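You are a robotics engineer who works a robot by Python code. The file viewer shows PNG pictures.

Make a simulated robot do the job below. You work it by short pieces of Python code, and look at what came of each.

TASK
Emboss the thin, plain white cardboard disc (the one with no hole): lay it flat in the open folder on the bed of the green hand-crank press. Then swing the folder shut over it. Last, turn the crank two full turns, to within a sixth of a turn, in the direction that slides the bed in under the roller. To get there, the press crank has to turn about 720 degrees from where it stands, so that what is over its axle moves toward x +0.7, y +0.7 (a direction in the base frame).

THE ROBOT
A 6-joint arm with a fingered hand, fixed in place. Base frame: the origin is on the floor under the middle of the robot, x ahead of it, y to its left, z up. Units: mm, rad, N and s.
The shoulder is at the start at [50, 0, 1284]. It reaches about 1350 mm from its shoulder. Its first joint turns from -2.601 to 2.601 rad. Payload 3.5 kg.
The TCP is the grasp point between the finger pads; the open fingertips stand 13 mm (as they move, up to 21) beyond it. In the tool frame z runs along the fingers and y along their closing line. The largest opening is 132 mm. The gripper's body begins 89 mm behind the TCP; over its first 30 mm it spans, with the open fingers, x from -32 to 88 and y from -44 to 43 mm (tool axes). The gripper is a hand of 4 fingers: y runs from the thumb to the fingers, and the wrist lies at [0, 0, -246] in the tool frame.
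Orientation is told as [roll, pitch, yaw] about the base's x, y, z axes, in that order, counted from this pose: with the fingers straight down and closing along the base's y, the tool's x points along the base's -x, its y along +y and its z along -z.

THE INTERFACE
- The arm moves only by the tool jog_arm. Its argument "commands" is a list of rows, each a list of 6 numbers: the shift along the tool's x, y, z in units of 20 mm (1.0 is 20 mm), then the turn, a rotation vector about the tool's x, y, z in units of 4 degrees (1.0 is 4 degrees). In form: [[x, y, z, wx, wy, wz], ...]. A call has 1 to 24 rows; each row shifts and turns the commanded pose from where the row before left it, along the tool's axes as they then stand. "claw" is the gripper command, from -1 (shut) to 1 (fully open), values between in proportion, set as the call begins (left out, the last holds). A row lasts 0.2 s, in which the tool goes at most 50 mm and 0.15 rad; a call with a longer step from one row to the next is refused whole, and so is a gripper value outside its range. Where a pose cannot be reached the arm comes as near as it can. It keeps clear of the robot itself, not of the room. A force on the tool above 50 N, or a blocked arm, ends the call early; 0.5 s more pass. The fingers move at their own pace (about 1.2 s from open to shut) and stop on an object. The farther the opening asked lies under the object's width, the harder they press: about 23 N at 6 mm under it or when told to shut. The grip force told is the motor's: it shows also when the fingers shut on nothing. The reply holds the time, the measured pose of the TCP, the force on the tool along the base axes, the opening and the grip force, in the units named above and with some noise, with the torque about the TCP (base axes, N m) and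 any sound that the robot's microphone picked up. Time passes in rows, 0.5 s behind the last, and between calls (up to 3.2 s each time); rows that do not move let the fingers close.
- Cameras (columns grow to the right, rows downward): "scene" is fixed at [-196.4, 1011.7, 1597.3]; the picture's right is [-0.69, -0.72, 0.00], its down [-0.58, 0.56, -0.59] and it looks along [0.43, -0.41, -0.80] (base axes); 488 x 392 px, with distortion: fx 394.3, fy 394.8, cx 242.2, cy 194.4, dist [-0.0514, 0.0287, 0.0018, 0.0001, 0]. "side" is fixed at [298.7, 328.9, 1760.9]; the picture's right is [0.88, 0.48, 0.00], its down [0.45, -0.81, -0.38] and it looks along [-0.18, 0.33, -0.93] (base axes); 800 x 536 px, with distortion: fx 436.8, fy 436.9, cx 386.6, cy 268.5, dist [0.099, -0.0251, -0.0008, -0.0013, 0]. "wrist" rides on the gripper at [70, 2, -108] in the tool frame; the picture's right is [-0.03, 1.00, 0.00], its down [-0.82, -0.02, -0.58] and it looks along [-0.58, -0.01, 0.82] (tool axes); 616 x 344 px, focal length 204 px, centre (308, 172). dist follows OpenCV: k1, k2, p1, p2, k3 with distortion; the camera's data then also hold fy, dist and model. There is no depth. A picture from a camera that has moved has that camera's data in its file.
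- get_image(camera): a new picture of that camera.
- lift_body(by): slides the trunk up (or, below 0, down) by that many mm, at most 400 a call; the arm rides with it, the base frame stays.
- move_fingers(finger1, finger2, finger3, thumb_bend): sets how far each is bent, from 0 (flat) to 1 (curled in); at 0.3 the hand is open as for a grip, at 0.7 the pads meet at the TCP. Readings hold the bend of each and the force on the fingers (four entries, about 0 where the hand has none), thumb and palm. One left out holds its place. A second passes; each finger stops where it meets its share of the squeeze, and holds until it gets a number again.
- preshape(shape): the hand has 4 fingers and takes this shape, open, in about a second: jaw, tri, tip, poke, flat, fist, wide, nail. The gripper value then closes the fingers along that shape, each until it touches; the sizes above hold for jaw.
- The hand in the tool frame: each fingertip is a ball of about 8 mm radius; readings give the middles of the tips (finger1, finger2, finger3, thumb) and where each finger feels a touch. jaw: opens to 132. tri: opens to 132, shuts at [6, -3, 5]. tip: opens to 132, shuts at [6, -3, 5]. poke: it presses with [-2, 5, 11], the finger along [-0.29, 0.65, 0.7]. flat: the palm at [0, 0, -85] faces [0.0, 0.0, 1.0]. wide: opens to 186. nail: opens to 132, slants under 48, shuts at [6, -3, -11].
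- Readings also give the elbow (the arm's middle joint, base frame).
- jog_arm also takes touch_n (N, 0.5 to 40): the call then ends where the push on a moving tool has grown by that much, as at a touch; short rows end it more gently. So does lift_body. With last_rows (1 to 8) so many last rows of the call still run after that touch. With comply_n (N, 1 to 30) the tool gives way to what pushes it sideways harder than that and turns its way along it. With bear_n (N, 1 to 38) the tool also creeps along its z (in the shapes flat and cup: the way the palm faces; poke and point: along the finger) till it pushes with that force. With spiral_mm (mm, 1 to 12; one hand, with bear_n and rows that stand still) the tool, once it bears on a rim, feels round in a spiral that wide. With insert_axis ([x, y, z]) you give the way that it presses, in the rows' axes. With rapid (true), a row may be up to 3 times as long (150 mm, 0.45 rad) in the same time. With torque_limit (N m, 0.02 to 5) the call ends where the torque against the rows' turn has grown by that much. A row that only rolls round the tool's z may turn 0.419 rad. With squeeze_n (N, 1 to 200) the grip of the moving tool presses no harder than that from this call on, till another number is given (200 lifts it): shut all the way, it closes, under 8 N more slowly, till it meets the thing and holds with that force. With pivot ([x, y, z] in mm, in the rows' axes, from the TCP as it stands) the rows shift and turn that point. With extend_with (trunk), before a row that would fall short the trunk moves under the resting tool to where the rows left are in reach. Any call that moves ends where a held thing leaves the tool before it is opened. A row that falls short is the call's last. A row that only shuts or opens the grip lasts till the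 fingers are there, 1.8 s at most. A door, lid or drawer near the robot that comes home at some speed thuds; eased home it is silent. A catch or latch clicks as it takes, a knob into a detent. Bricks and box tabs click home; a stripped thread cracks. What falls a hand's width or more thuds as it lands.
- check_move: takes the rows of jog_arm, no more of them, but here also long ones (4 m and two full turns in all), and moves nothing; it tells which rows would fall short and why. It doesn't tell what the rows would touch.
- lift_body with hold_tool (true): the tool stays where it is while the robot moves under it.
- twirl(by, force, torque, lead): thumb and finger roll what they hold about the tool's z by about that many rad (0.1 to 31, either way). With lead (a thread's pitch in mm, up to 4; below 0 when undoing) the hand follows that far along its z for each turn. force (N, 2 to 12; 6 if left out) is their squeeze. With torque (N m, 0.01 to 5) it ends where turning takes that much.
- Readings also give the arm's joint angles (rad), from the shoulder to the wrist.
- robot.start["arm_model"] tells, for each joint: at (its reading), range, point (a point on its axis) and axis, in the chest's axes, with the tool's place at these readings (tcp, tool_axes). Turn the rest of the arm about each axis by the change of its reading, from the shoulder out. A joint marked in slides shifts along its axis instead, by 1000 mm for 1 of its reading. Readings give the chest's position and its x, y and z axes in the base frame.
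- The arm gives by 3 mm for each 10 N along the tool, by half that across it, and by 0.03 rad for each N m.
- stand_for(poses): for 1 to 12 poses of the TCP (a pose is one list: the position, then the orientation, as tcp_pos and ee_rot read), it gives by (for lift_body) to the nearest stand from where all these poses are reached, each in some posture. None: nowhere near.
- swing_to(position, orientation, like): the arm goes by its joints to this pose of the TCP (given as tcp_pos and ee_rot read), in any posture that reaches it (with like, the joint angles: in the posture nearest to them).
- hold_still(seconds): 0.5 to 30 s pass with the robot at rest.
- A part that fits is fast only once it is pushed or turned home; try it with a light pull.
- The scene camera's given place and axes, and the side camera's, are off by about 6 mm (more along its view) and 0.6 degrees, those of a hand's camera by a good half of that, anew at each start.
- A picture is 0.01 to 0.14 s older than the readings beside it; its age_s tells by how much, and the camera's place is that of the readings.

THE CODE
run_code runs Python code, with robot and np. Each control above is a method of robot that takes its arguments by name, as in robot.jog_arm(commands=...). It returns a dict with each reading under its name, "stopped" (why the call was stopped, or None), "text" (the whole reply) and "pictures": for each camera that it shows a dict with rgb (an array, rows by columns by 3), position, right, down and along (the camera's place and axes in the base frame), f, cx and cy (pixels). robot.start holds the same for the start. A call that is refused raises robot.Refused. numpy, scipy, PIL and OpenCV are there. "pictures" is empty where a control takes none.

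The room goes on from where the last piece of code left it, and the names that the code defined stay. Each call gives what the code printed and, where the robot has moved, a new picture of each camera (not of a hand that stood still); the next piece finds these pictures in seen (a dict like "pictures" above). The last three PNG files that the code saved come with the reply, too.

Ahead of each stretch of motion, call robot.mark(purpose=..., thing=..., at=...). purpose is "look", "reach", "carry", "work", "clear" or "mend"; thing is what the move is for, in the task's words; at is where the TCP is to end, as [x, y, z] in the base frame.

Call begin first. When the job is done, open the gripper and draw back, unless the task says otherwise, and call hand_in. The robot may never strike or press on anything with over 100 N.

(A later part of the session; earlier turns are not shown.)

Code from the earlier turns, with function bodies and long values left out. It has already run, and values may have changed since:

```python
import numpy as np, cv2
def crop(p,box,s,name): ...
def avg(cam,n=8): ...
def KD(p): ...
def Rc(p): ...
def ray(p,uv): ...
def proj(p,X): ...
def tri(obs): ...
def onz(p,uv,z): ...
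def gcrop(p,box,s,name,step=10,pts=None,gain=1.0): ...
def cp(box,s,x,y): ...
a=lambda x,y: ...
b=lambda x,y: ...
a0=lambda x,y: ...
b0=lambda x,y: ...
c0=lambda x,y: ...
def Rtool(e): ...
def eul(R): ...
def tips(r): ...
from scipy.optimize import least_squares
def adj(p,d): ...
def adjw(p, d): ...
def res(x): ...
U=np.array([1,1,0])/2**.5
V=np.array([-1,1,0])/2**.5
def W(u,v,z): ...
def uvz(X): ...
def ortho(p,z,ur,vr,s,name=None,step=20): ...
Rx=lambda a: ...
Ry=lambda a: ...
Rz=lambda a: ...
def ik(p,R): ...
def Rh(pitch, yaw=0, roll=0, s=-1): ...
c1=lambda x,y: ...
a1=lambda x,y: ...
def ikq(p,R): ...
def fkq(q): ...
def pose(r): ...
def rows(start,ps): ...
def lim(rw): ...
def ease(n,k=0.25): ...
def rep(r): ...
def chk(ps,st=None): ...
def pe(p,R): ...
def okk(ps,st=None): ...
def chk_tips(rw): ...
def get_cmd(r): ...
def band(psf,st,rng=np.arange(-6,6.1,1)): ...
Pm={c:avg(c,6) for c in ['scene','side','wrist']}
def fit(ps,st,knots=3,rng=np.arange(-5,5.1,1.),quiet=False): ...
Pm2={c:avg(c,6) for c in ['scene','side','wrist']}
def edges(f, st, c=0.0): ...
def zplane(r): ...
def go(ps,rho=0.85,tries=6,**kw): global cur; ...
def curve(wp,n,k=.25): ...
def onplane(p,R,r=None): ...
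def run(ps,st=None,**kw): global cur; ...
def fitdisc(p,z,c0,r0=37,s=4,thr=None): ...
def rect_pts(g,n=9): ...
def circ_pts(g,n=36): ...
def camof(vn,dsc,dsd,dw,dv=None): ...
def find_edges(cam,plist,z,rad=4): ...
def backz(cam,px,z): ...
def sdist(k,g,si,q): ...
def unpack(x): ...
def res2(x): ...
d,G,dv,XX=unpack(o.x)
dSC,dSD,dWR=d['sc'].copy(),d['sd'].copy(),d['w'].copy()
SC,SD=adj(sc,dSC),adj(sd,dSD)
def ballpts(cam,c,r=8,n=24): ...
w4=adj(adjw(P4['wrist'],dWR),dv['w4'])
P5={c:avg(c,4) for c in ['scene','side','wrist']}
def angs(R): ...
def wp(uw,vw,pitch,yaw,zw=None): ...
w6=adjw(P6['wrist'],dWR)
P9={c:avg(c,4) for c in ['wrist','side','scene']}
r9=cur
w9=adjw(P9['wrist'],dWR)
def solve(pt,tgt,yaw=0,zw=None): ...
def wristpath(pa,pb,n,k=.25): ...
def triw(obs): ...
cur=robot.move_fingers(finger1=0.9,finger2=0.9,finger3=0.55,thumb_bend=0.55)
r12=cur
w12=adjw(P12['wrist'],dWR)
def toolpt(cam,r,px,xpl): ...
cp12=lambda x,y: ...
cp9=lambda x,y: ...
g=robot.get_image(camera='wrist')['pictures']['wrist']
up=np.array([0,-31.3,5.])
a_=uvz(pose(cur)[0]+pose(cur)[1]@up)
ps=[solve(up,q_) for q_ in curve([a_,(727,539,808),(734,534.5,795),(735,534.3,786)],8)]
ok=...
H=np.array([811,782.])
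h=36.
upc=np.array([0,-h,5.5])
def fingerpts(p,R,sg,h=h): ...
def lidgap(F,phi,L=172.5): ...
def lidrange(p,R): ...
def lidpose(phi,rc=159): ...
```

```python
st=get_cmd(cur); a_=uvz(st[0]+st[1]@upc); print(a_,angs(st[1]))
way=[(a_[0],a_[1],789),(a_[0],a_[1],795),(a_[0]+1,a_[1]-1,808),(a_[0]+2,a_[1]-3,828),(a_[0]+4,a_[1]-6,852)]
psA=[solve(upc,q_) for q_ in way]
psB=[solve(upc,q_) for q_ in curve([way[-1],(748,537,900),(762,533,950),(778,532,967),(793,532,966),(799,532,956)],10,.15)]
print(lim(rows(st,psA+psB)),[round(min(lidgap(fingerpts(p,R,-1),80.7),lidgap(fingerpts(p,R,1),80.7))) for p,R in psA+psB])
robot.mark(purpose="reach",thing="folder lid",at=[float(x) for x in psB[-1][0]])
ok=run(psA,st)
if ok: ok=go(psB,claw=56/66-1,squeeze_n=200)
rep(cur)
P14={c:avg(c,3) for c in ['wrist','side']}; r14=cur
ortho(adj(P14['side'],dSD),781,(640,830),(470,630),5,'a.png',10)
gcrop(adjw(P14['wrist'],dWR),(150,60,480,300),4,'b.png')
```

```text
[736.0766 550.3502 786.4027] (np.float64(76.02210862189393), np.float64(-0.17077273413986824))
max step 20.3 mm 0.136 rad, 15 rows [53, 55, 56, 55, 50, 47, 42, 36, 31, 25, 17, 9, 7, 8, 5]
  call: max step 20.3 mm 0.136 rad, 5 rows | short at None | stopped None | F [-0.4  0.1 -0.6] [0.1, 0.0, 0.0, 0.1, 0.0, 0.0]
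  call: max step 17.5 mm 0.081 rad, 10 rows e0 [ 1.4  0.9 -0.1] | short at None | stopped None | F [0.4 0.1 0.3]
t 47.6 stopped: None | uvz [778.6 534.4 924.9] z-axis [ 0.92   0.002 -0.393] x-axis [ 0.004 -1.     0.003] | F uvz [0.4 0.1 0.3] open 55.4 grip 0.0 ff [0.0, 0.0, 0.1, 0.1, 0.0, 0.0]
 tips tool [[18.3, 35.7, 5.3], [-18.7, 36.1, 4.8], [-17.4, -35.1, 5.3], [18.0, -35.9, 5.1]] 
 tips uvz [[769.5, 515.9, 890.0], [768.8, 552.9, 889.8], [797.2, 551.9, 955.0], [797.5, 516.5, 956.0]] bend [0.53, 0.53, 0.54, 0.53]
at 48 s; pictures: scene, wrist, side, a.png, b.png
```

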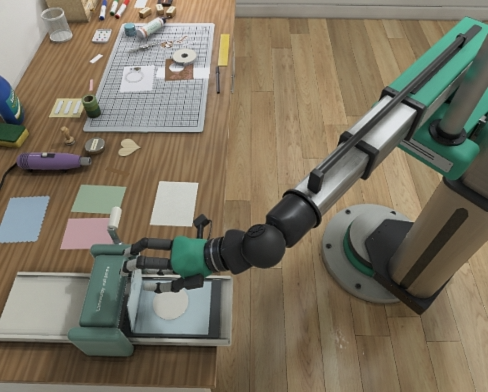

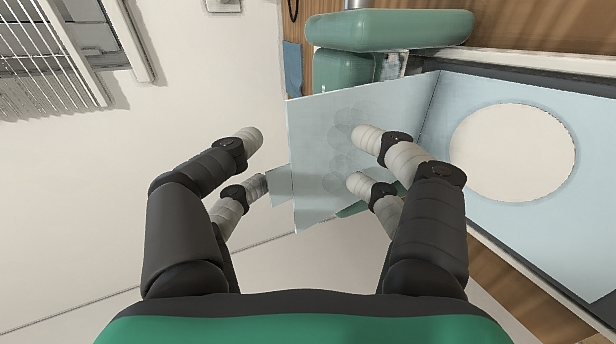

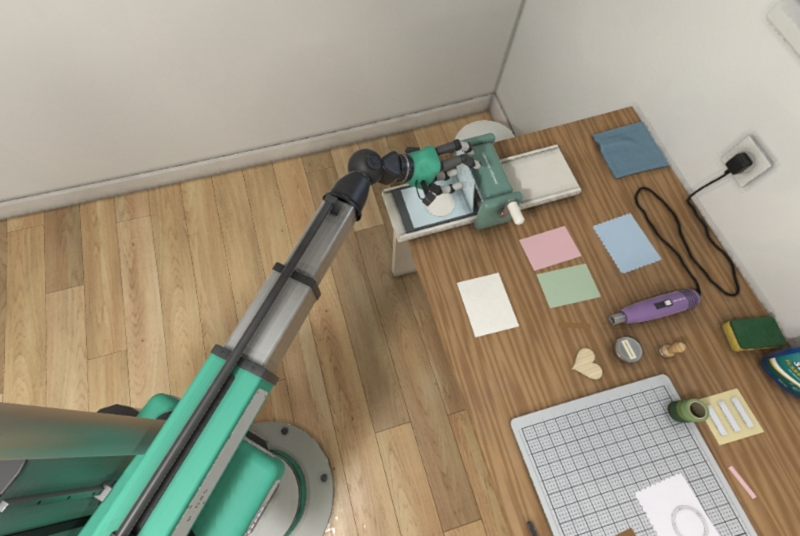

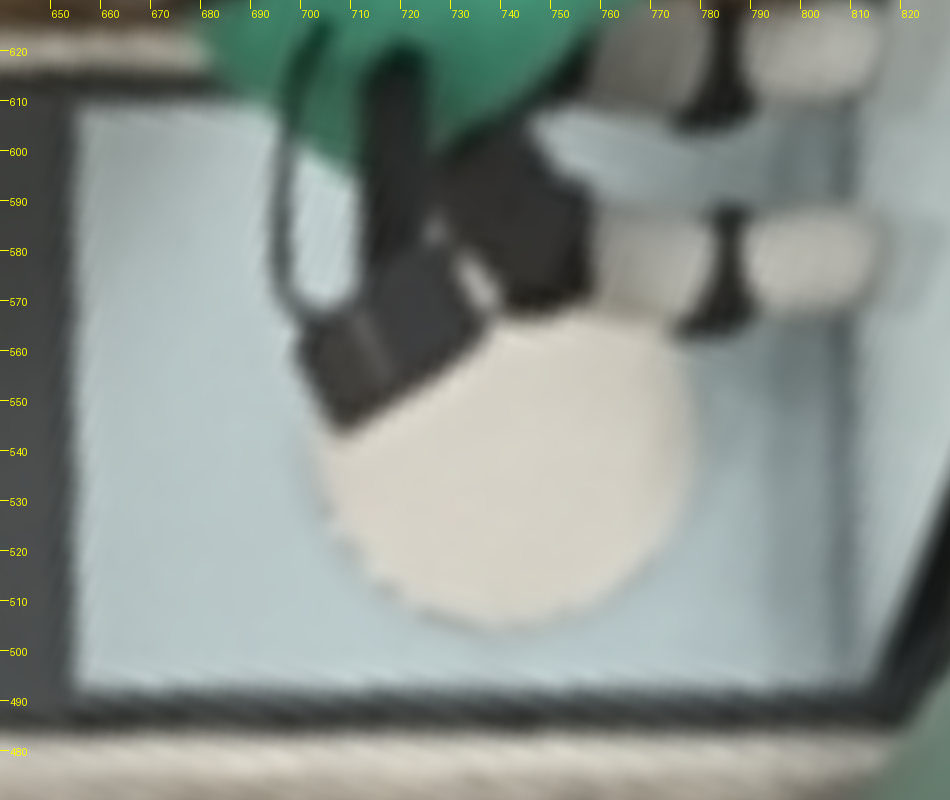

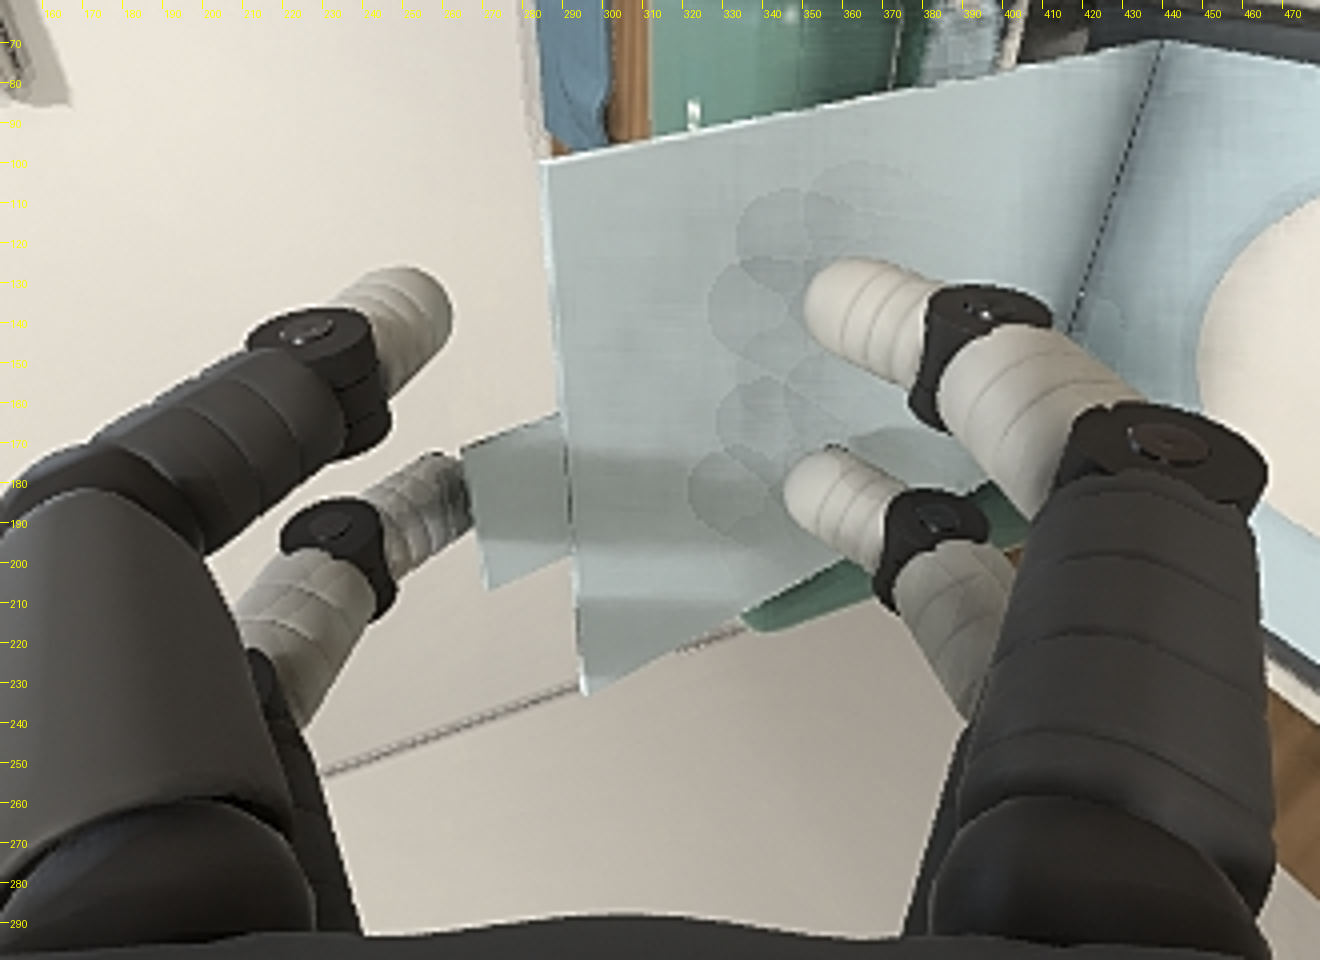

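```python
ps=[solve(upc,(797.5,532,948))]+[lidpose(ph) for ph in (80,76,70,63,56,49,42,35,28,22,16.5,12,8.5,6)]
print(lim(rows(pose(cur),ps)))
robot.mark(purpose="work",thing="folder lid",at=[float(x) for x in lidpose(0)[0]])
ok=go(ps); rep(cur)
P15={c:avg(c,3) for c in ['wrist']}; r15=cur
gcrop(adjw(P15['wrist'],dWR),(0,0,616,344),2.5,'b.png',step=20)
```

```text
max step 20.0 mm 0.079 rad, 15 rows
  call: max step 20.0 mm 0.079 rad, 15 rows e0 [-2.   1.1 -0.6] | short at None | stopped None | F [-0.4 -0.1 -0.3]
t 51.0 stopped: None | uvz [618.9 531.4 797.6] z-axis [ 0.407 -0.004 -0.913] x-axis [-0.001 -1.     0.004] | F uvz [-0.4 -0.1 -0.3] open 55.9 grip 0.1 ff [0.1, 0.0, 0.0, 0.0, 0.0, 0.0]
 tips tool [[18.3, 35.7, 5.3], [-18.7, 36.1, 4.8], [-17.4, -35.1, 5.3], [18.0, -35.9, 5.1]] 
 tips uvz [[588.5, 513.0, 778.3], [587.9, 550.1, 778.5], [653.2, 548.8, 807.0], [653.8, 513.4, 807.6]] bend [0.53, 0.53, 0.54, 0.53]
at 51 s; pictures: scene, wrist, side, b.png
```

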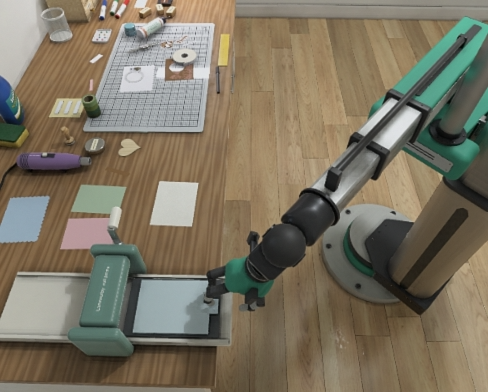

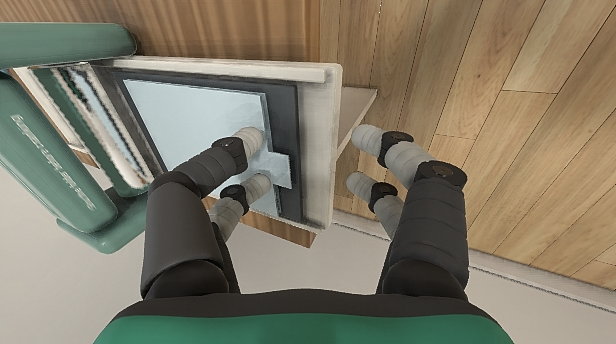

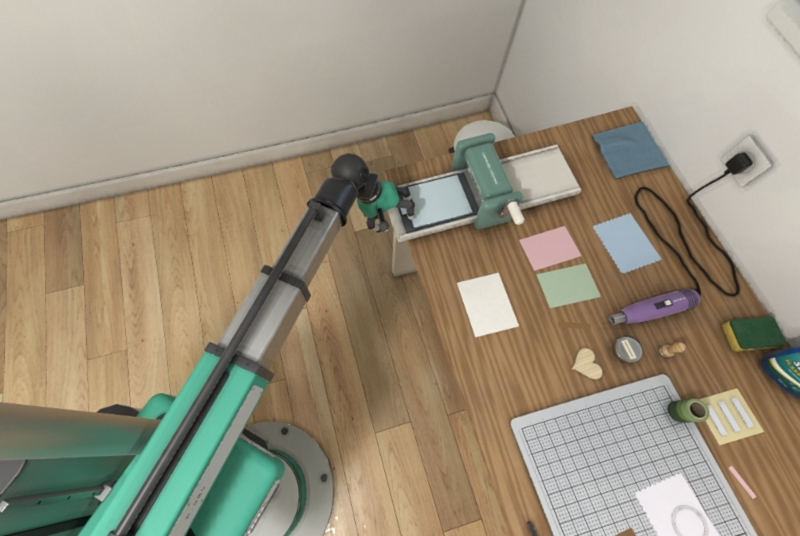

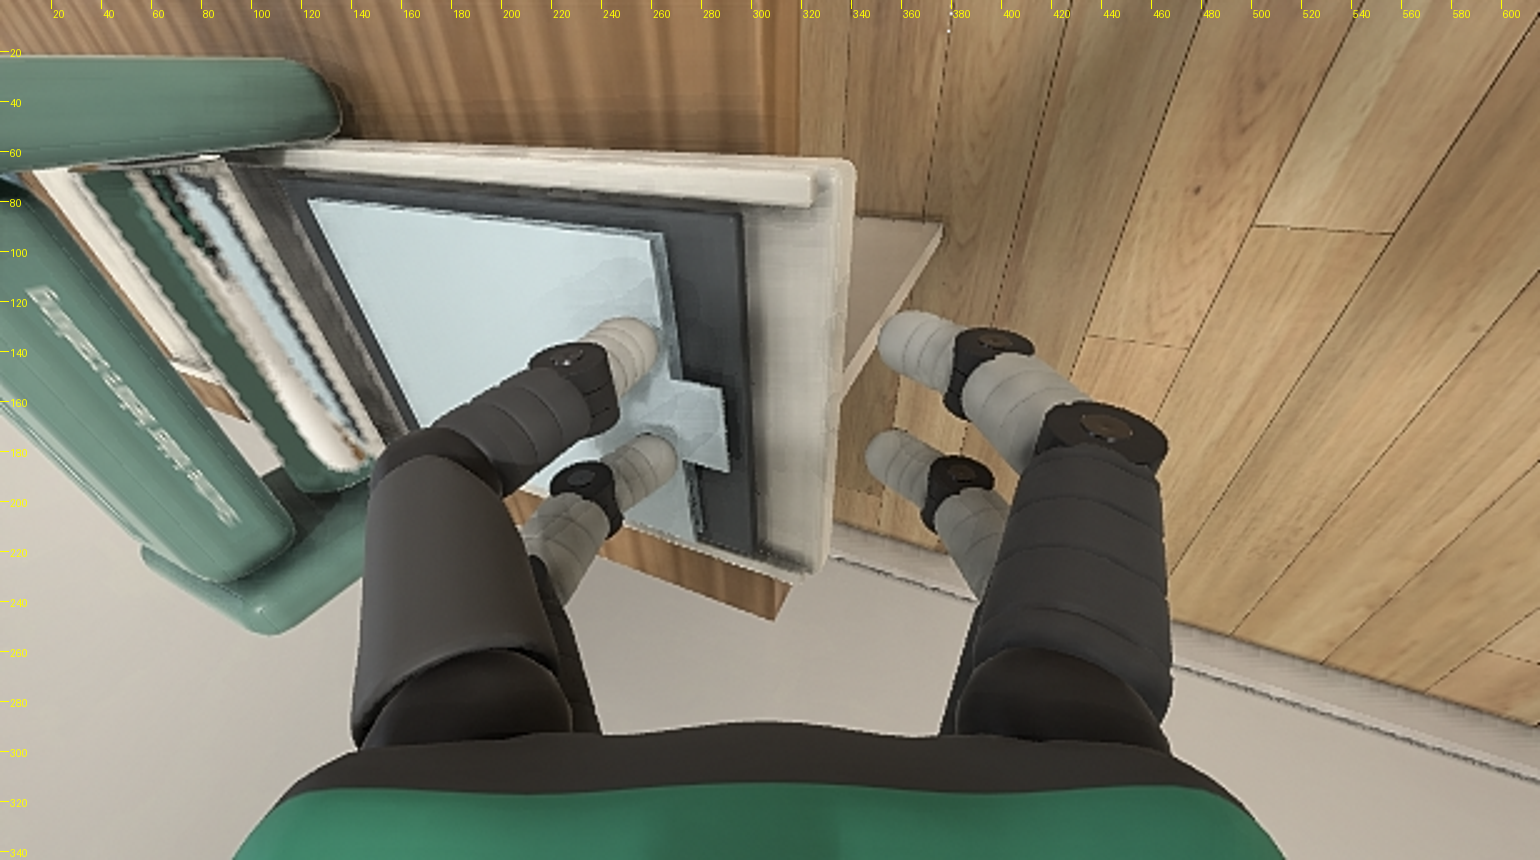

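```python
print(cur['text'])
w15=adjw(P15['wrist'],dWR)
def onv(cam,px,v):
    o,d_=ray(cam,px); return uvz(o+d_*(v-o@V)/(d_@V)).round(1)
print(onv(w15,(288.5,154.5),533.9),onv(w15,(290.7,188),566.7),onv(w15,(259.3,94.4),492.4))
for z_ in (780,783,786,790): print(z_,[uvz(onz(w15,px,z_)).round(1) for px in [(288.5,154.5),(290.7,188),(259.3,94.4),(264.5,92.5),(123,79)]])
gcrop(w15,(225,70,315,230),8,'a.png',step=5)
gcrop(w4,(0,270,150,344),9,'b.png')
gcrop(w6,(305,140,385,200),14,'c.png',step=5)
```

```text
clock: 51.0
tcp_pos: [61.9, 813.4, 797.6]
ee_rot: [-0.419, 0.004, 2.355]
force: [-0.2, -0.4, -0.3]
wrist_torque: [0.01, -0.03, 0.04]
opening: 55.9
gripper_force: 0.1
shape: jaw
bend: [0.53, 0.53, 0.54, 0.53]
finger forces: [0.1, 0.0, 0.0, 0.0, 0.0, 0.0]
fingertips: [[18.3, 35.7, 5.3], [-18.7, 36.1, 4.8], [-17.4, -35.1, 5.3], [18.0, -35.9, 5.1]]
joint angles: [-1.651, 0.0, 0.133, 0.133, -0.328, -1.306, -2.232]
elbow: [-3.7, 645.0, 1021.4]
joints allow a turn about the tool's z of: [0.0, 0.0]
trunk travel left (down, up): [-687.0, 283.0]
chest position: [0.1, 0.1, 1023.7]
chest axes: [[1.0, 0.0, 0.0], [0.0, 1.0, 0.0], [0.0, 0.0, 1.0]]
[635.6 533.9 787. ] [636.6 566.7 786.2] [652.9 492.4 788.3]
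780 [array([639.7, 538.6, 780. ]), array([640.3, 572.6, 780. ]), array([659.1, 494.9, 780. ]), array([654.6, 493.3, 780. ]), array([814.2, 494.6, 780. ])]
783 [array([638. , 536.6, 783. ]), array([638.5, 569.8, 783. ]), array([656.9, 494. , 783. ]), array([652.4, 492.4, 783. ]), array([808. , 493.7, 783. ])]
786 [array([636.2, 534.5, 786. ]), array([636.7, 566.9, 786. ]), array([654.6, 493.1, 786. ]), array([650.3, 491.5, 786. ]), array([801.9, 492.8, 786. ])]
790 [array([633.8, 531.9, 790. ]), array([634.3, 563.1, 790. ]), array([651.6, 491.9, 790. ]), array([647.4, 490.4, 790. ]), array([793.7, 491.6, 790. ])]
at 51 s; pictures: a.png, b.png, c.png
```

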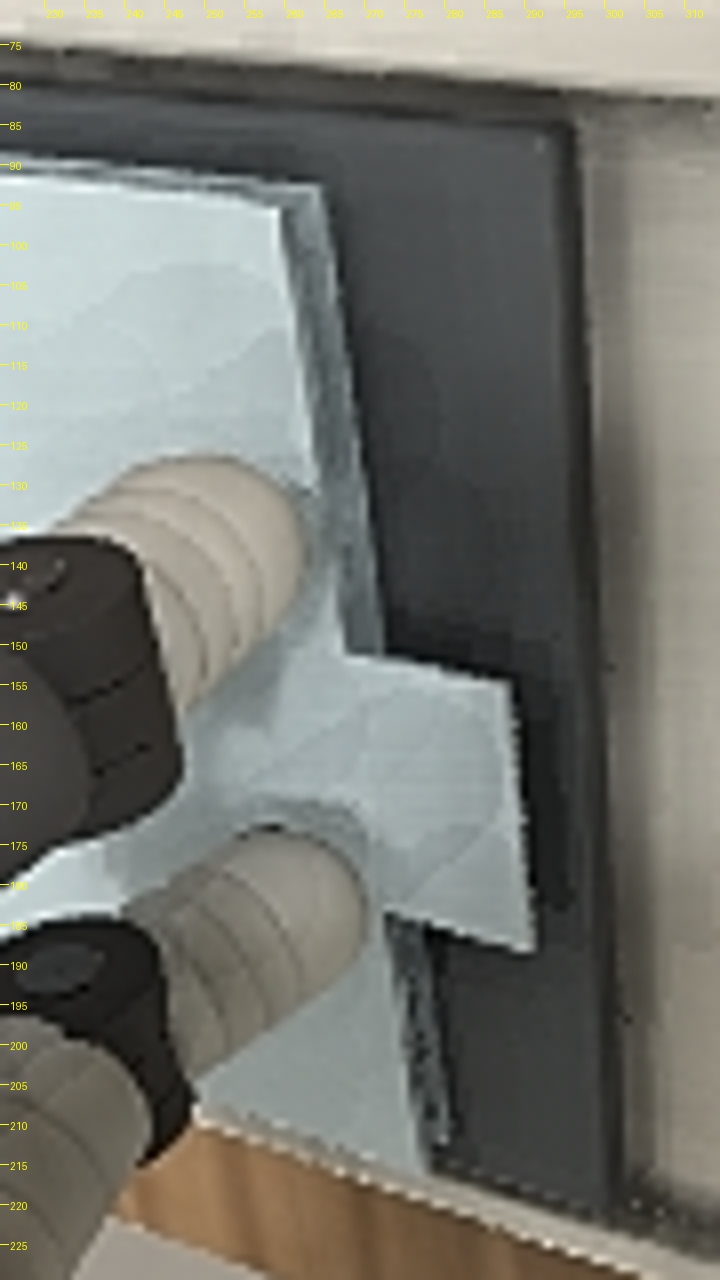

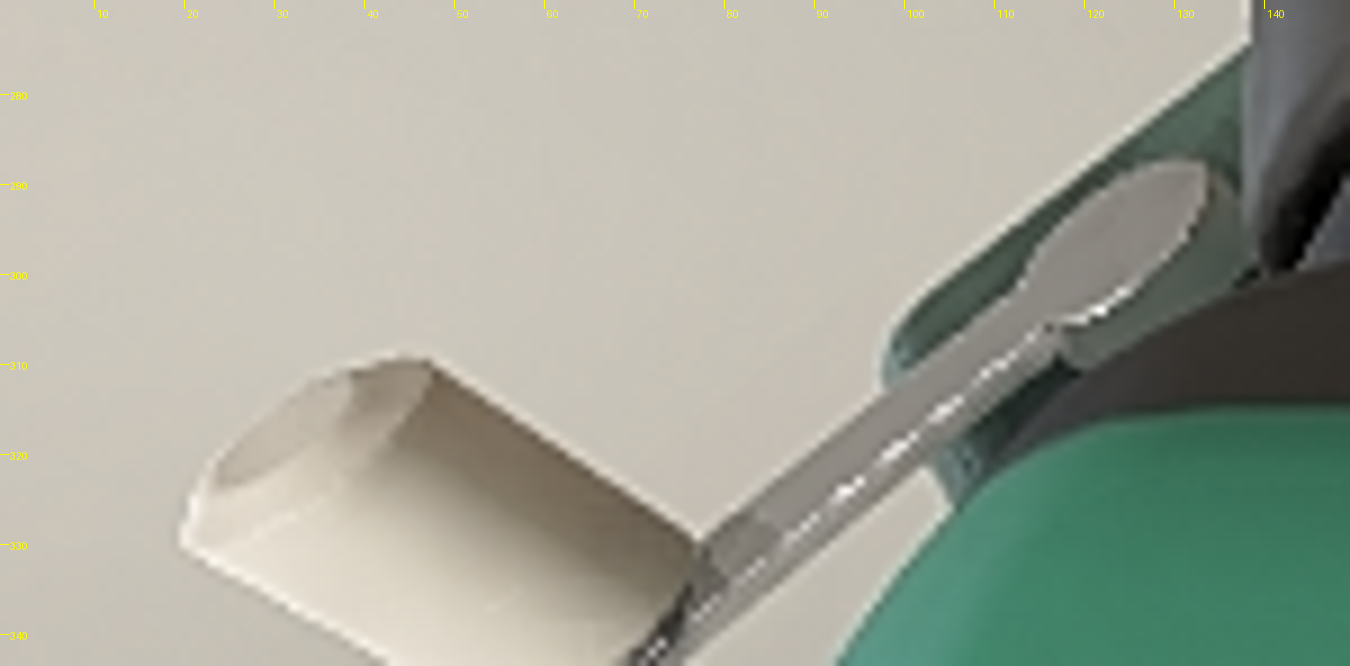

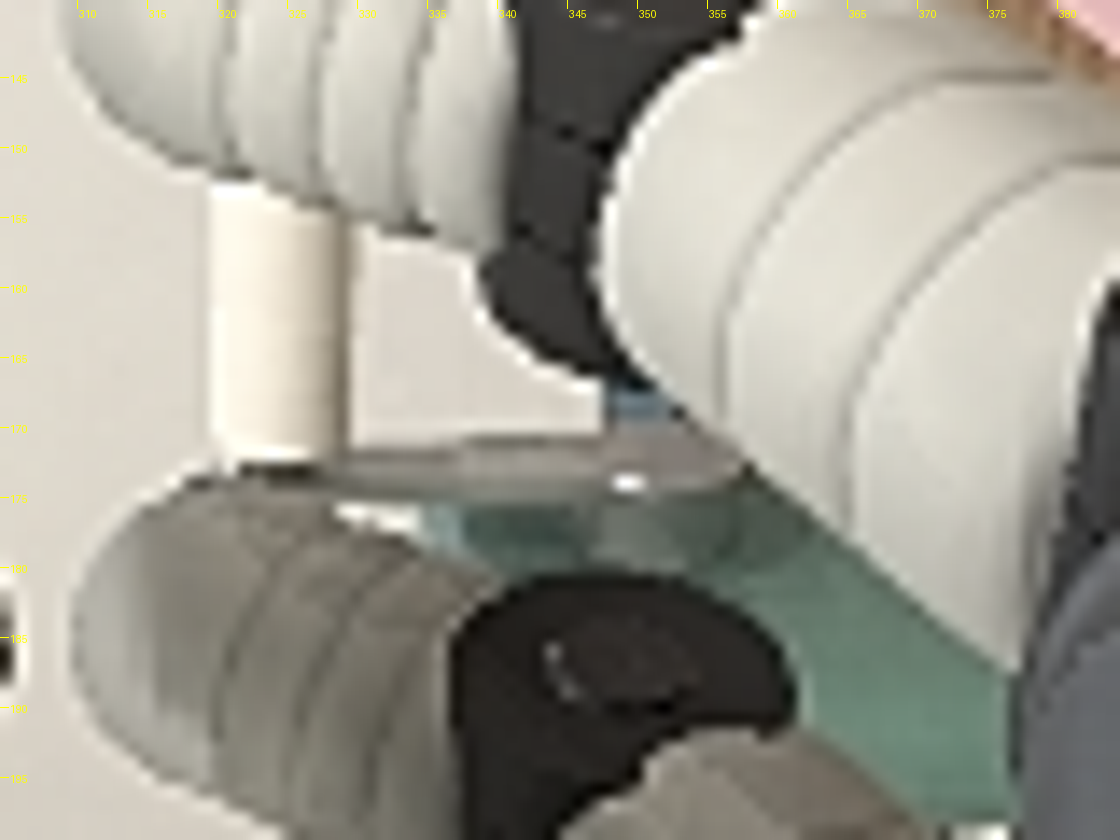

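```python
k4=lambda x,y:cp((0,270),9,x,y); k5=lambda x,y:cp((0,240),9,x,y); k6=lambda x,y:cp((305,140),14,x,y); km=lambda x,y:cp((290,120),8,x,y); km2=lambda x,y:cp((270,150),10,x,y)
Wm=adj(adjw(Pm['wrist'],dWR),dv['wm1']); Wm2=adj(adjw(Pm2['wrist'],dWR),dv['wm2'])
w5c=adj(adjw(P5['wrist'],dWR),np.r_[W(2.3,0.6,0),0,0,0])
sil=[(w4,k4(440,365)),(w4,k4(690,533)),(w4,k4(185,551)),(w4,k4(380,662)),(w5c,k5(175,446)),(w5c,k5(470,646)),(w5c,k5(5,703)),(w5c,k5(220,829)),
 (w6,k6(208,300)),(w6,k6(352,300)),(Wm,km(185,915)),(Wm,km(185,984)),(SD,c1(695,900)),(SD,c1(765,1065)),(SD,c1(797,860)),(SD,c1(868,1015)),(SC,a1(359,138)),(SC,a1(337,240)),(SC,a1(429,152)),(SC,a1(405,254)),(Wm2,km2(200,470)),(Wm2,km2(330,532)),(Wm2,km2(170,550)),(Wm2,km2(290,605))]
def rk(x):
    r=[]
    for cam,px in sil:
        o,d_=ray(cam,px); o=uvz(o); d_=uvz(d_); n=np.array([d_[2],-d_[0]]); n/=np.linalg.norm(n)
        L=np.linalg.norm(o-[x[0],410,x[1]]); r.append((abs((x[:2]-o[[0,2]])@n)-x[2])/(0.4*L/cam['f']+.3))
    return r
o=least_squares(rk,[857,903,9]); print('knob u,z,r',o.x,np.round(o.fun,1)); KN=o.x
print('knob end',triw([(w4,k4(290,428)),(Wm,km(104,950)),(Wm2,km2(155,498))]))
def onu(cam,px,u):
    o,d_=ray(cam,px); return uvz(o+d_*(u-o@U)/(d_@U)).round(1)
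print('knob ends/arm in front view',[onu(Wm,km(x_,950),857.5) for x_ in (103,264,272,286)],'hub',[onu(Wm,km(x_,790),857.5) for x_ in (252,268,298)],'w6',[onu(w6,k6(280,y_),849) for y_ in (463,478)],onu(w6,k6(640,437),869),onu(w6,k6(640,482),847))
for vh in (436,438,440,442):
    print(vh,onv(w4,k4(1115,243),vh),onv(w5c,k5(952,362),vh),onv(SD,c1(632,990),vh),onv(w6,k6(645,455),vh))
hub4=[k4(*q_) for q_ in [(1025,270),(1060,215),(1110,178),(1170,160),(1205,175),(1205,215),(1170,265),(1120,303),(1075,325)]]
hub5=[k5(*q_) for q_ in [(848,398),(885,345),(945,300),(1015,277),(1055,288),(1057,320),(1015,372),(960,412),(905,440)]]
for vh in (436,438,440):
  for cam,hp in ((w4,hub4),(w5c,hub5)):
    q_=np.array([onv(cam,px,vh)[[0,2]] for px in hp]); o=least_squares(lambda x:np.hypot(*(q_-x[:2]).T)-x[2],[857,843,10]); print(vh,o.x,np.abs(o.fun).max().round(2))
```

```text
knob u,z,r [859.8535 899.9373  10.5115] [-0.  -0.2  0.2  0.5  0.8  0.6 -0.7 -0.4  0.8 -0.5  0.3 -0.  -0.4  0.3  0.4  0.2 -0.1 -1.   0.2  0.2 -0.1 -0.9 -0.4  0.3]
knob end (array([860.2, 381.2, 899.6]), array([ 0.2,  0.2, -0. ,  0.3, -0.4, -0.3]))
knob ends/arm in front view [array([857.5, 380.9, 900. ]), array([857.5, 433.1, 902.1]), array([857.5, 435.7, 902.2]), array([857.5, 440.2, 902.4])] hub [array([857.5, 434.8, 843.2]), array([857.5, 440.4, 843.4]), array([857.5, 450.9, 843.8])] w6 [array([849. , 429.5, 901.1]), array([849. , 431.9, 901.1])] [869.  435.4 843.5] [847.  432.6 847.7]
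436 [860.6 436.  842.7] [860.5 436.  842. ] [853.2 436.  845.3] [863.7 436.  843.7]
438 [863.4 438.  842.8] [863.9 438.  842.2] [855.2 438.  840.8] [867.9 438.  842.8]
440 [866.2 440.  843. ] [867.2 440.  842.5] [857.2 440.  836.4] [872.2 440.  841.8]
442 [869.  442.  843.2] [870.5 442.  842.7] [859.2 442.  831.9] [876.4 442.  840.9]
436 [861.3201 842.9606  13.7849] 1.32
436 [861.9022 841.9452  13.8319] 1.11
438 [864.1358 843.1417  13.8798] 1.35
438 [865.2554 842.1498  13.9563] 1.13
440 [866.9295 843.3184  14.0064] 1.31
440 [868.5844 842.3823  14.0878] 1.16
at 51 s; pictures: none, as the robot has not moved
```

```python
def toolgrid(r,pts): p,R=pose(r); return np.array([p+R@np.array(q_,float) for q_ in pts])
box=[(x_,y_,z_) for x_ in (-35,-55) for y_ in (-15,15) for z_ in (-100,-140)]
s9=adj(P9['side'],dSD); c=proj(s9,toolgrid(r9,[(0,0,-130)]))[0]
gcrop(s9,(int(c[0])-45,int(c[1])-40,int(c[0])+45,int(c[1])+40),11,'a.png',step=5,pts=proj(s9,toolgrid(r9,box)),gain=1.5); print(c)
c9=adj(P9['scene'],dSC); c=proj(c9,toolgrid(r9,[(0,0,-130)]))[0]
gcrop(c9,(int(c[0])-40,int(c[1])-35,int(c[0])+40,int(c[1])+35),12,'b.png',step=5,pts=proj(c9,toolgrid(r9,box)),gain=1.5); print(c)
pl=[W(u_,v_,z_) for u_ in (812,907) for v_ in (451,475) for z_ in (750,875)]
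gcrop(Wm2,(270,150,390,245),10,'c.png',pts=proj(Wm2,pl))
```

```text
[367.1978 276.0191]
[291.1067 144.7488]
at 51 s; pictures: a.png, b.png, c.png
```

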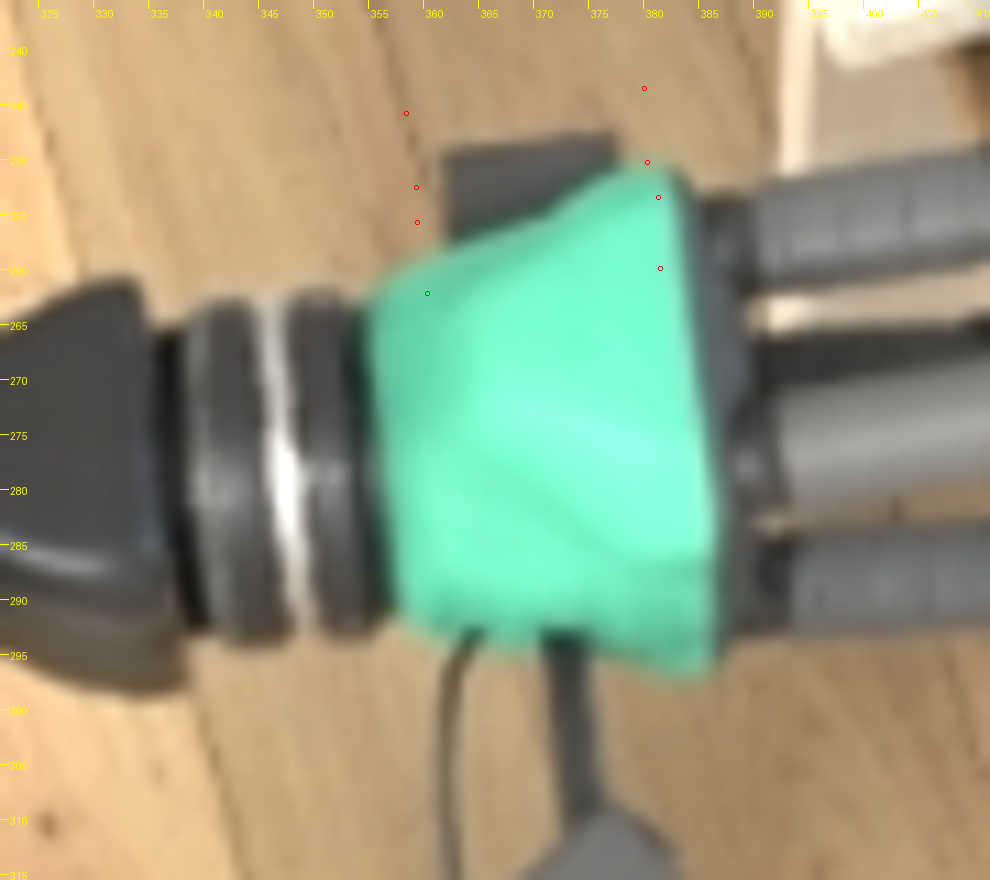

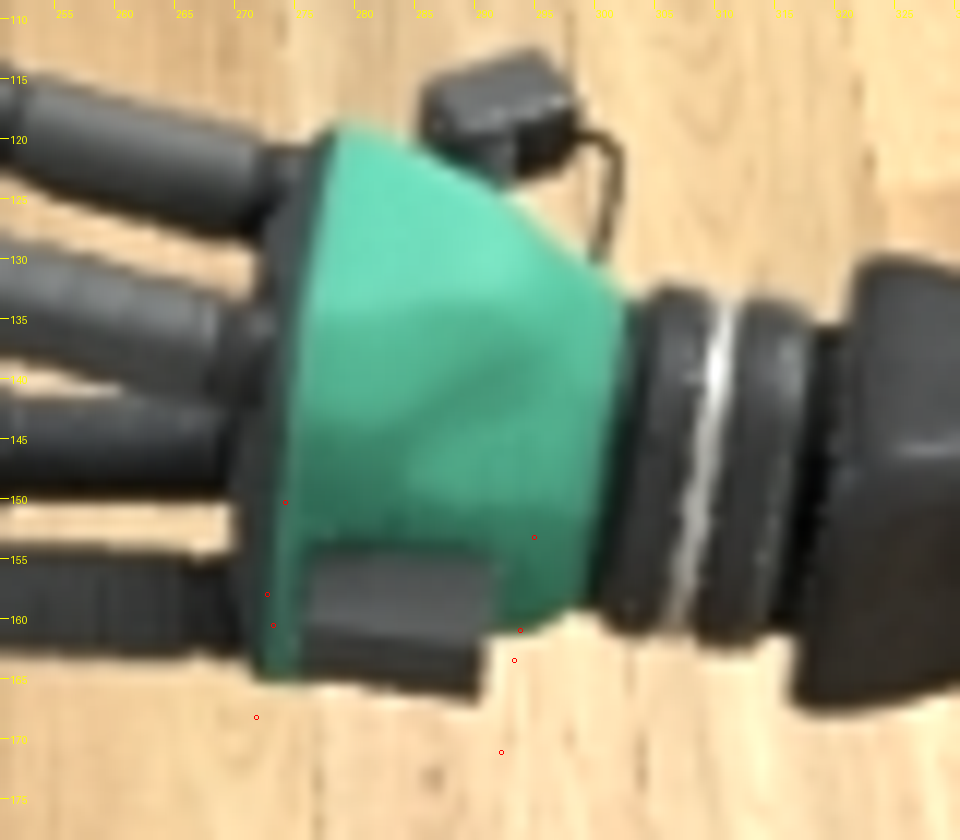

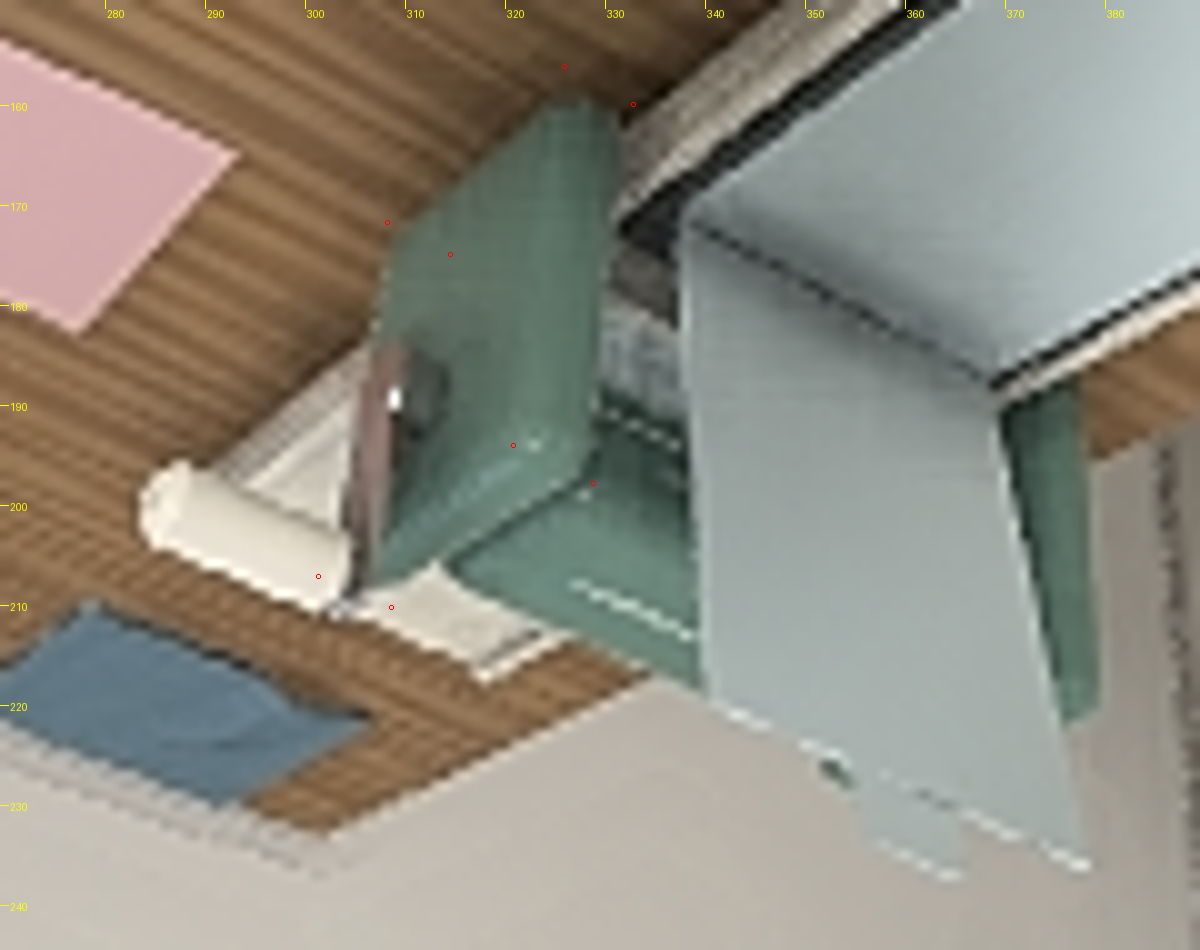

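```python
LAM=np.radians(5); Gt=np.array([0,0,3.]); AX=np.array([859.7,842.4]); RC=57.5; VG=404.3
def gpose(u,v,z,lam=LAM):
    th_=np.degrees(np.arcsin((zplane(cur)-z)/((246.3+Gt[2])*np.cos(lam)))); R=Rh(th_,0)@Ry(-lam); return W(u,v,z)-R@Gt,R
def cpose(psi): return gpose(AX[0]+RC*np.sin(np.radians(psi)),VG,AX[1]+RC*np.cos(np.radians(psi)))
a_=uvz(pose(cur)[0]+pose(cur)[1]@Gt); n=15
cv=curve([a_,(622,515,825),(660,465,875),(740,415,900),(790,403.5,901),(825,403,900)],n,.2)
ps=[gpose(*q_,lam=LAM*s) for q_,s in zip(cv,ease(n,.2))]
print(lim(rows(pose(cur),ps)))
for p,R in ps[:7]: print(uvz(p+R@[-18,36,5]).round(0),uvz(p+R@[-18,-36,5]).round(0))
print([ik(*cpose(s)) for s in (0,90,180,270)])
robot.mark(purpose="reach",thing="press crank",at=[float(x) for x in cpose(0)[0]])
ok=go(ps); rep(cur)
P16={c:avg(c,4) for c in ['wrist','side','scene']}; r16=cur; w16=adjw(P16['wrist'],dWR)
def circ(c,r,v): return [W(c[0]+r*np.cos(t),v,c[1]+r*np.sin(t)) for t in np.linspace(0,2*np.pi,20,endpoint=False)]
gcrop(w16,(200,60,480,280),5,'a.png',pts=proj(w16,circ(KN,10.5,384)+circ(KN,10.5,432)+circ(AX,13.8,434.8)))
```

```text
max step 24.0 mm 0.123 rad, 15 rows
[589. 547. 782.] [653. 547. 815.]
[592. 539. 794.] [652. 539. 833.]
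[598. 527. 809.] [653. 527. 855.]
[609. 513. 823.] [659. 513. 874.]
[623. 498. 835.] [669. 498. 890.]
[640. 483. 845.] [682. 483. 903.]
[658. 469. 854.] [698. 469. 913.]
[{'az': np.float64(79.5), 'r': np.float64(738.5), 'z': np.float64(1023.4), 'j4': np.float64(-40.1), 'j5': np.float64(-40.4), 'j6': np.float64(-129.3)}, {'az': np.float64(75.4), 'r': np.float64(825.4), 'z': np.float64(1023.4), 'j4': np.float64(-20.4), 'j5': np.float64(-50.8), 'j6': np.float64(-144.2)}, {'az': np.float64(74.0), 'r': np.float64(863.0), 'z': np.float64(1023.4), 'j4': np.float64(-3.5), 'j5': np.float64(-73.4), 'j6': np.float64(-151.2)}, {'az': np.float64(80.0), 'r': np.float64(728.6), 'z': np.float64(1023.4), 'j4': np.float64(-23.8), 'j5': np.float64(-52.5), 'j6': np.float64(-138.8)}]
  call: max step 24.0 mm 0.124 rad, 15 rows e0 [ 0.2 -0.5 -0.5] | short at None | stopped None | F [ 1.1 -0.1 -0.5]
t 54.6 stopped: None | uvz [823.5 402.6 900.7] z-axis [ 0.868  0.084 -0.49 ] x-axis [ 0.072 -0.996 -0.044] | F uvz [ 1.1 -0.1 -0.5] open 55.9 grip 0.1 ff [0.0, 0.0, 0.0, 0.0, 0.0, 0.0]
 tips tool [[18.3, 35.7, 5.3], [-18.7, 36.1, 4.8], [-17.4, -35.1, 5.3], [18.0, -35.9, 5.1]] 
 tips uvz [[811.8, 384.9, 866.2], [808.6, 421.8, 867.7], [844.1, 420.3, 929.4], [846.9, 385.0, 928.7]] bend [0.53, 0.53, 0.54, 0.53]
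at 55 s; pictures: scene, wrist, side, a.png
```

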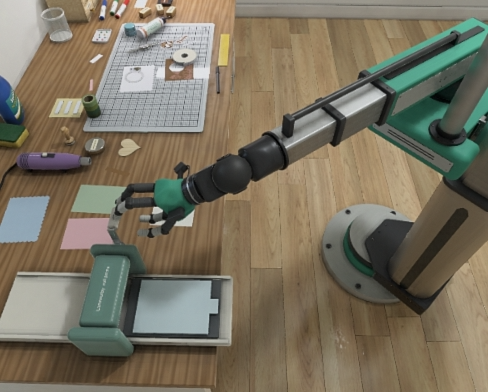

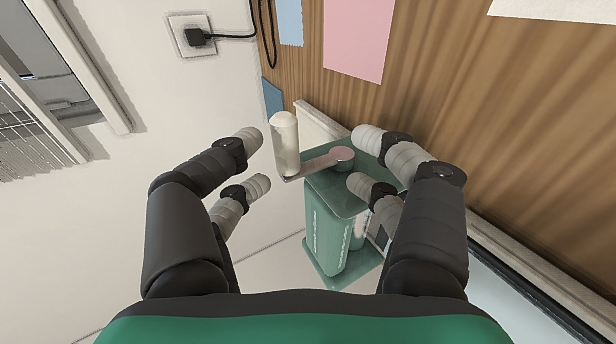

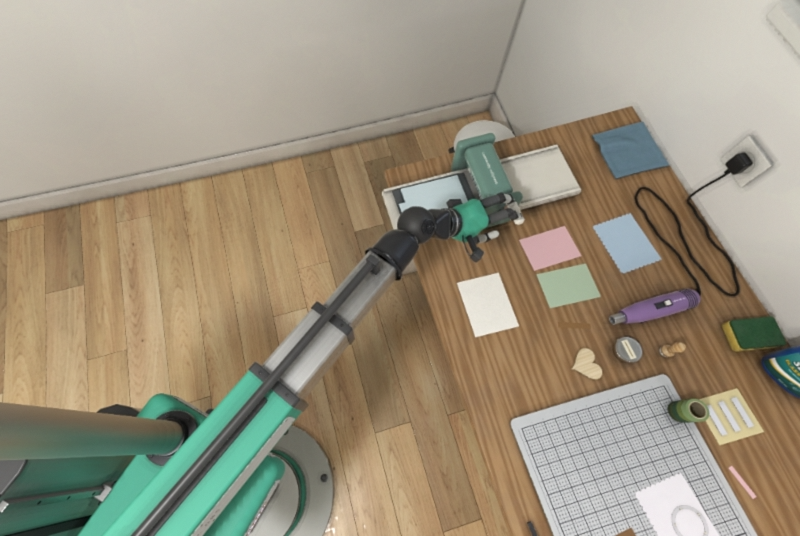

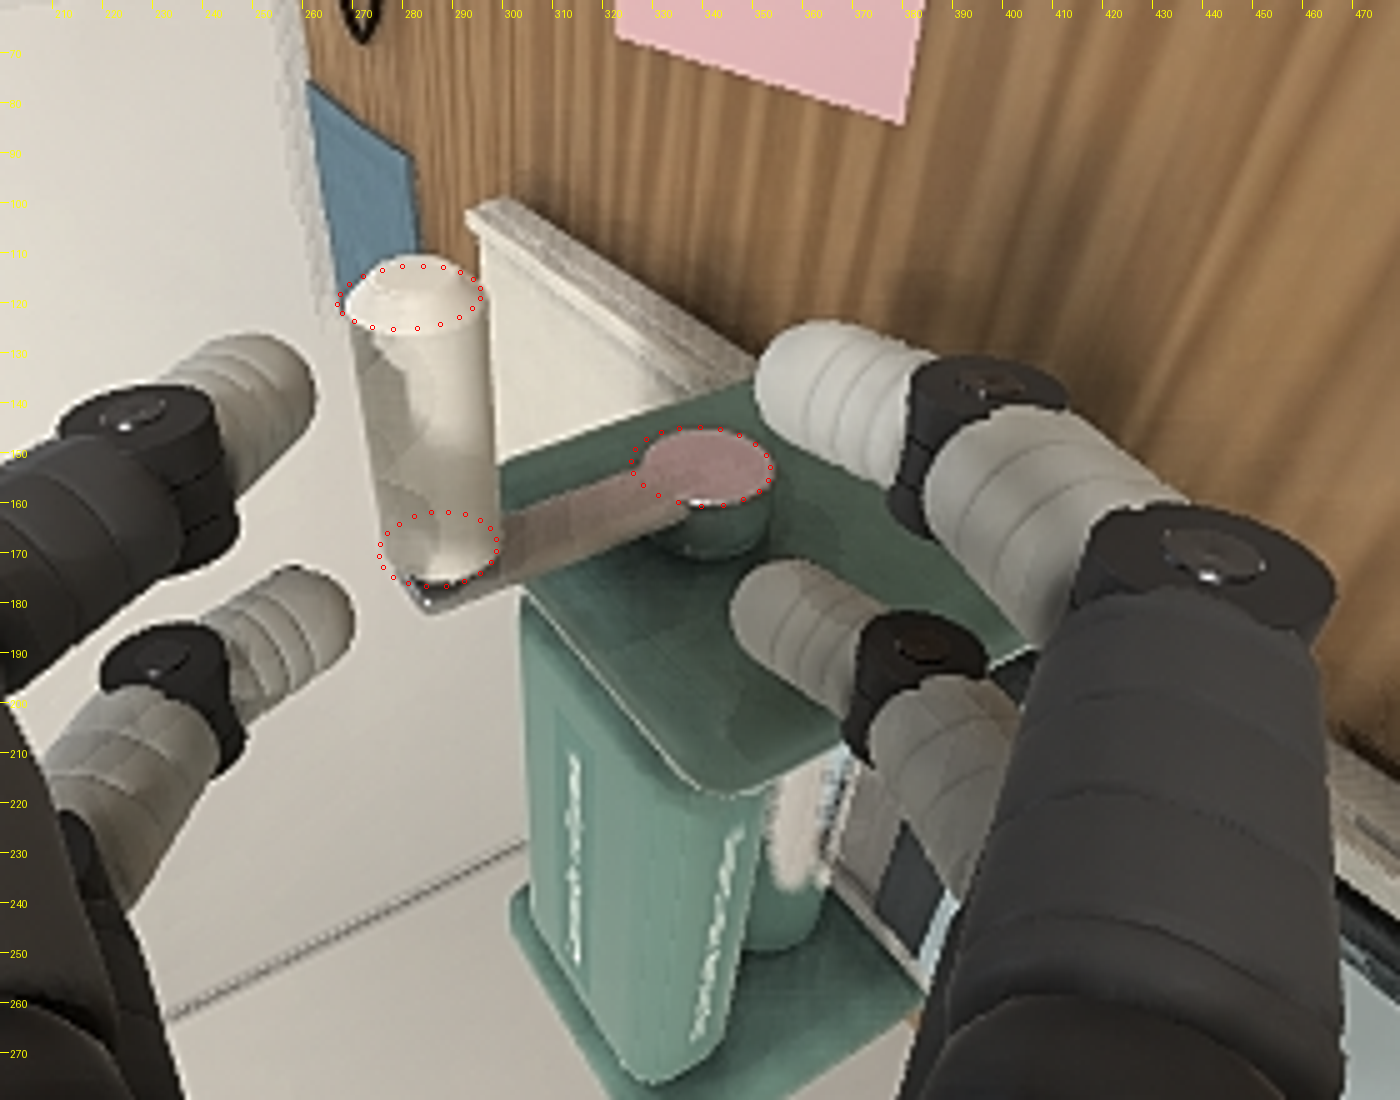

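```python
RC=57.2; AX=np.array([859.8,842.3])
a_=uvz(pose(cur)[0]+pose(cur)[1]@Gt); b_=np.array([AX[0],VG,AX[1]+RC])
ps=[gpose(*(a_+(b_-a_)*s)) for s in (.25,.6,.88,1)]
robot.mark(purpose="reach",thing="press crank",at=[float(x) for x in cpose(0)[0]])
ok=go(ps); rep(cur); G_=uvz(pose(cur)[0]+pose(cur)[1]@Gt); print('grip point',G_,G_-b_)
if ok and np.abs(G_-b_).max()<3:
    cur=robot.jog_arm(commands=[[0,0,0,0,0,0]]*3,claw=-1,squeeze_n=200); rep(cur); print(cur['text'])
    w17=adjw(avg('wrist',3),dWR); gcrop(w17,(200,80,440,260),5,'a.png',pts=proj(w17,circ(KN,10.5,384)+circ(KN,10.5,432)+circ(AX,13.8,434.8)))
```

```text
call: max step 11.9 mm 0.008 rad, 4 rows e0 [ 0.8  0.6 -0.7] | short at None | stopped None | F [0.8 1.4 0.3]
t 55.9 stopped: None | uvz [857.  403.1 900.3] z-axis [ 0.863  0.092 -0.496] x-axis [ 0.081 -0.996 -0.044] | F uvz [0.8 1.4 0.3] open 55.9 grip 0.2 ff [0.0, 0.1, 0.0, 0.1, 0.0, 0.1]
 tips tool [[18.3, 35.7, 5.3], [-18.7, 36.1, 4.8], [-17.4, -35.1, 5.3], [18.0, -35.9, 5.1]] 
 tips uvz [[845.3, 385.2, 865.9], [841.7, 422.0, 867.4], [877.7, 420.9, 928.9], [880.8, 385.7, 928.1]] bend [0.53, 0.53, 0.54, 0.53]
grip point [859.6034 403.3264 898.8113] [-0.1966 -0.9736 -0.6887]
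t 58.2 stopped: None | uvz [859.8 403.3 899.3] z-axis [ 0.863  0.091 -0.496] x-axis [ 0.079 -0.996 -0.045] | F uvz [3.9 0.9 0.2] open 17.8 grip 22.6 ff [18.5, 18.7, 18.3, 0.1, 18.3, 0.0]
 tips tool [[18.3, 12.0, 4.9], [-17.8, 14.2, 3.9], [-19.0, -17.0, 4.6], [17.8, -15.0, 4.1]] 
 tips uvz [[859.5, 385.6, 885.6], [854.7, 421.4, 885.9], [870.8, 422.7, 912.6], [872.3, 386.0, 909.5]] bend [0.68, 0.67, 0.65, 0.64]
  touch: [[17.8, 8.0, 3.2], [-17.7, 9.1, 3.2], [-18.9, -12.6, 2.5], [17.9, -10.8, 2.7]]
clock: 58.2
tcp_pos: [322.8, 893.2, 899.3]
ee_rot: [-1.051, -0.045, 2.435]
force: [2.1, 3.4, 0.2]
mean force: [0.32, 0.46, 0.32]
wrist_torque: [-0.03, 0.07, 0.02]
opening: 17.8
gripper_force: 22.6
shape: jaw
bend: [0.68, 0.67, 0.65, 0.64]
finger forces: [18.5, 18.7, 18.3, 0.1, 18.3, 0.0]
fingertips: [[18.3, 12.0, 4.9], [-17.8, 14.2, 3.9], [-19.0, -17.0, 4.6], [17.8, -15.0, 4.1]]
touch: [[17.8, 8.0, 3.2], [-17.7, 9.1, 3.2], [-18.9, -12.6, 2.5], [17.9, -10.8, 2.7]]
joint angles: [-1.384, 0.0, 0.129, 0.129, -0.689, -0.7, -2.267]
elbow: [166.5, 628.3, 1022.0]
joints allow a turn about the tool's z of: [0.0, 0.0]
trunk travel left (down, up): [-687.0, 283.0]
chest position: [0.3, 0.5, 1023.5]
chest axes: [[1.0, 0.0, -0.0003], [0.0, 1.0, -0.0004], [0.0003, 0.0004, 1.0]]
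at 58 s; pictures: scene, wrist, side, a.png
```

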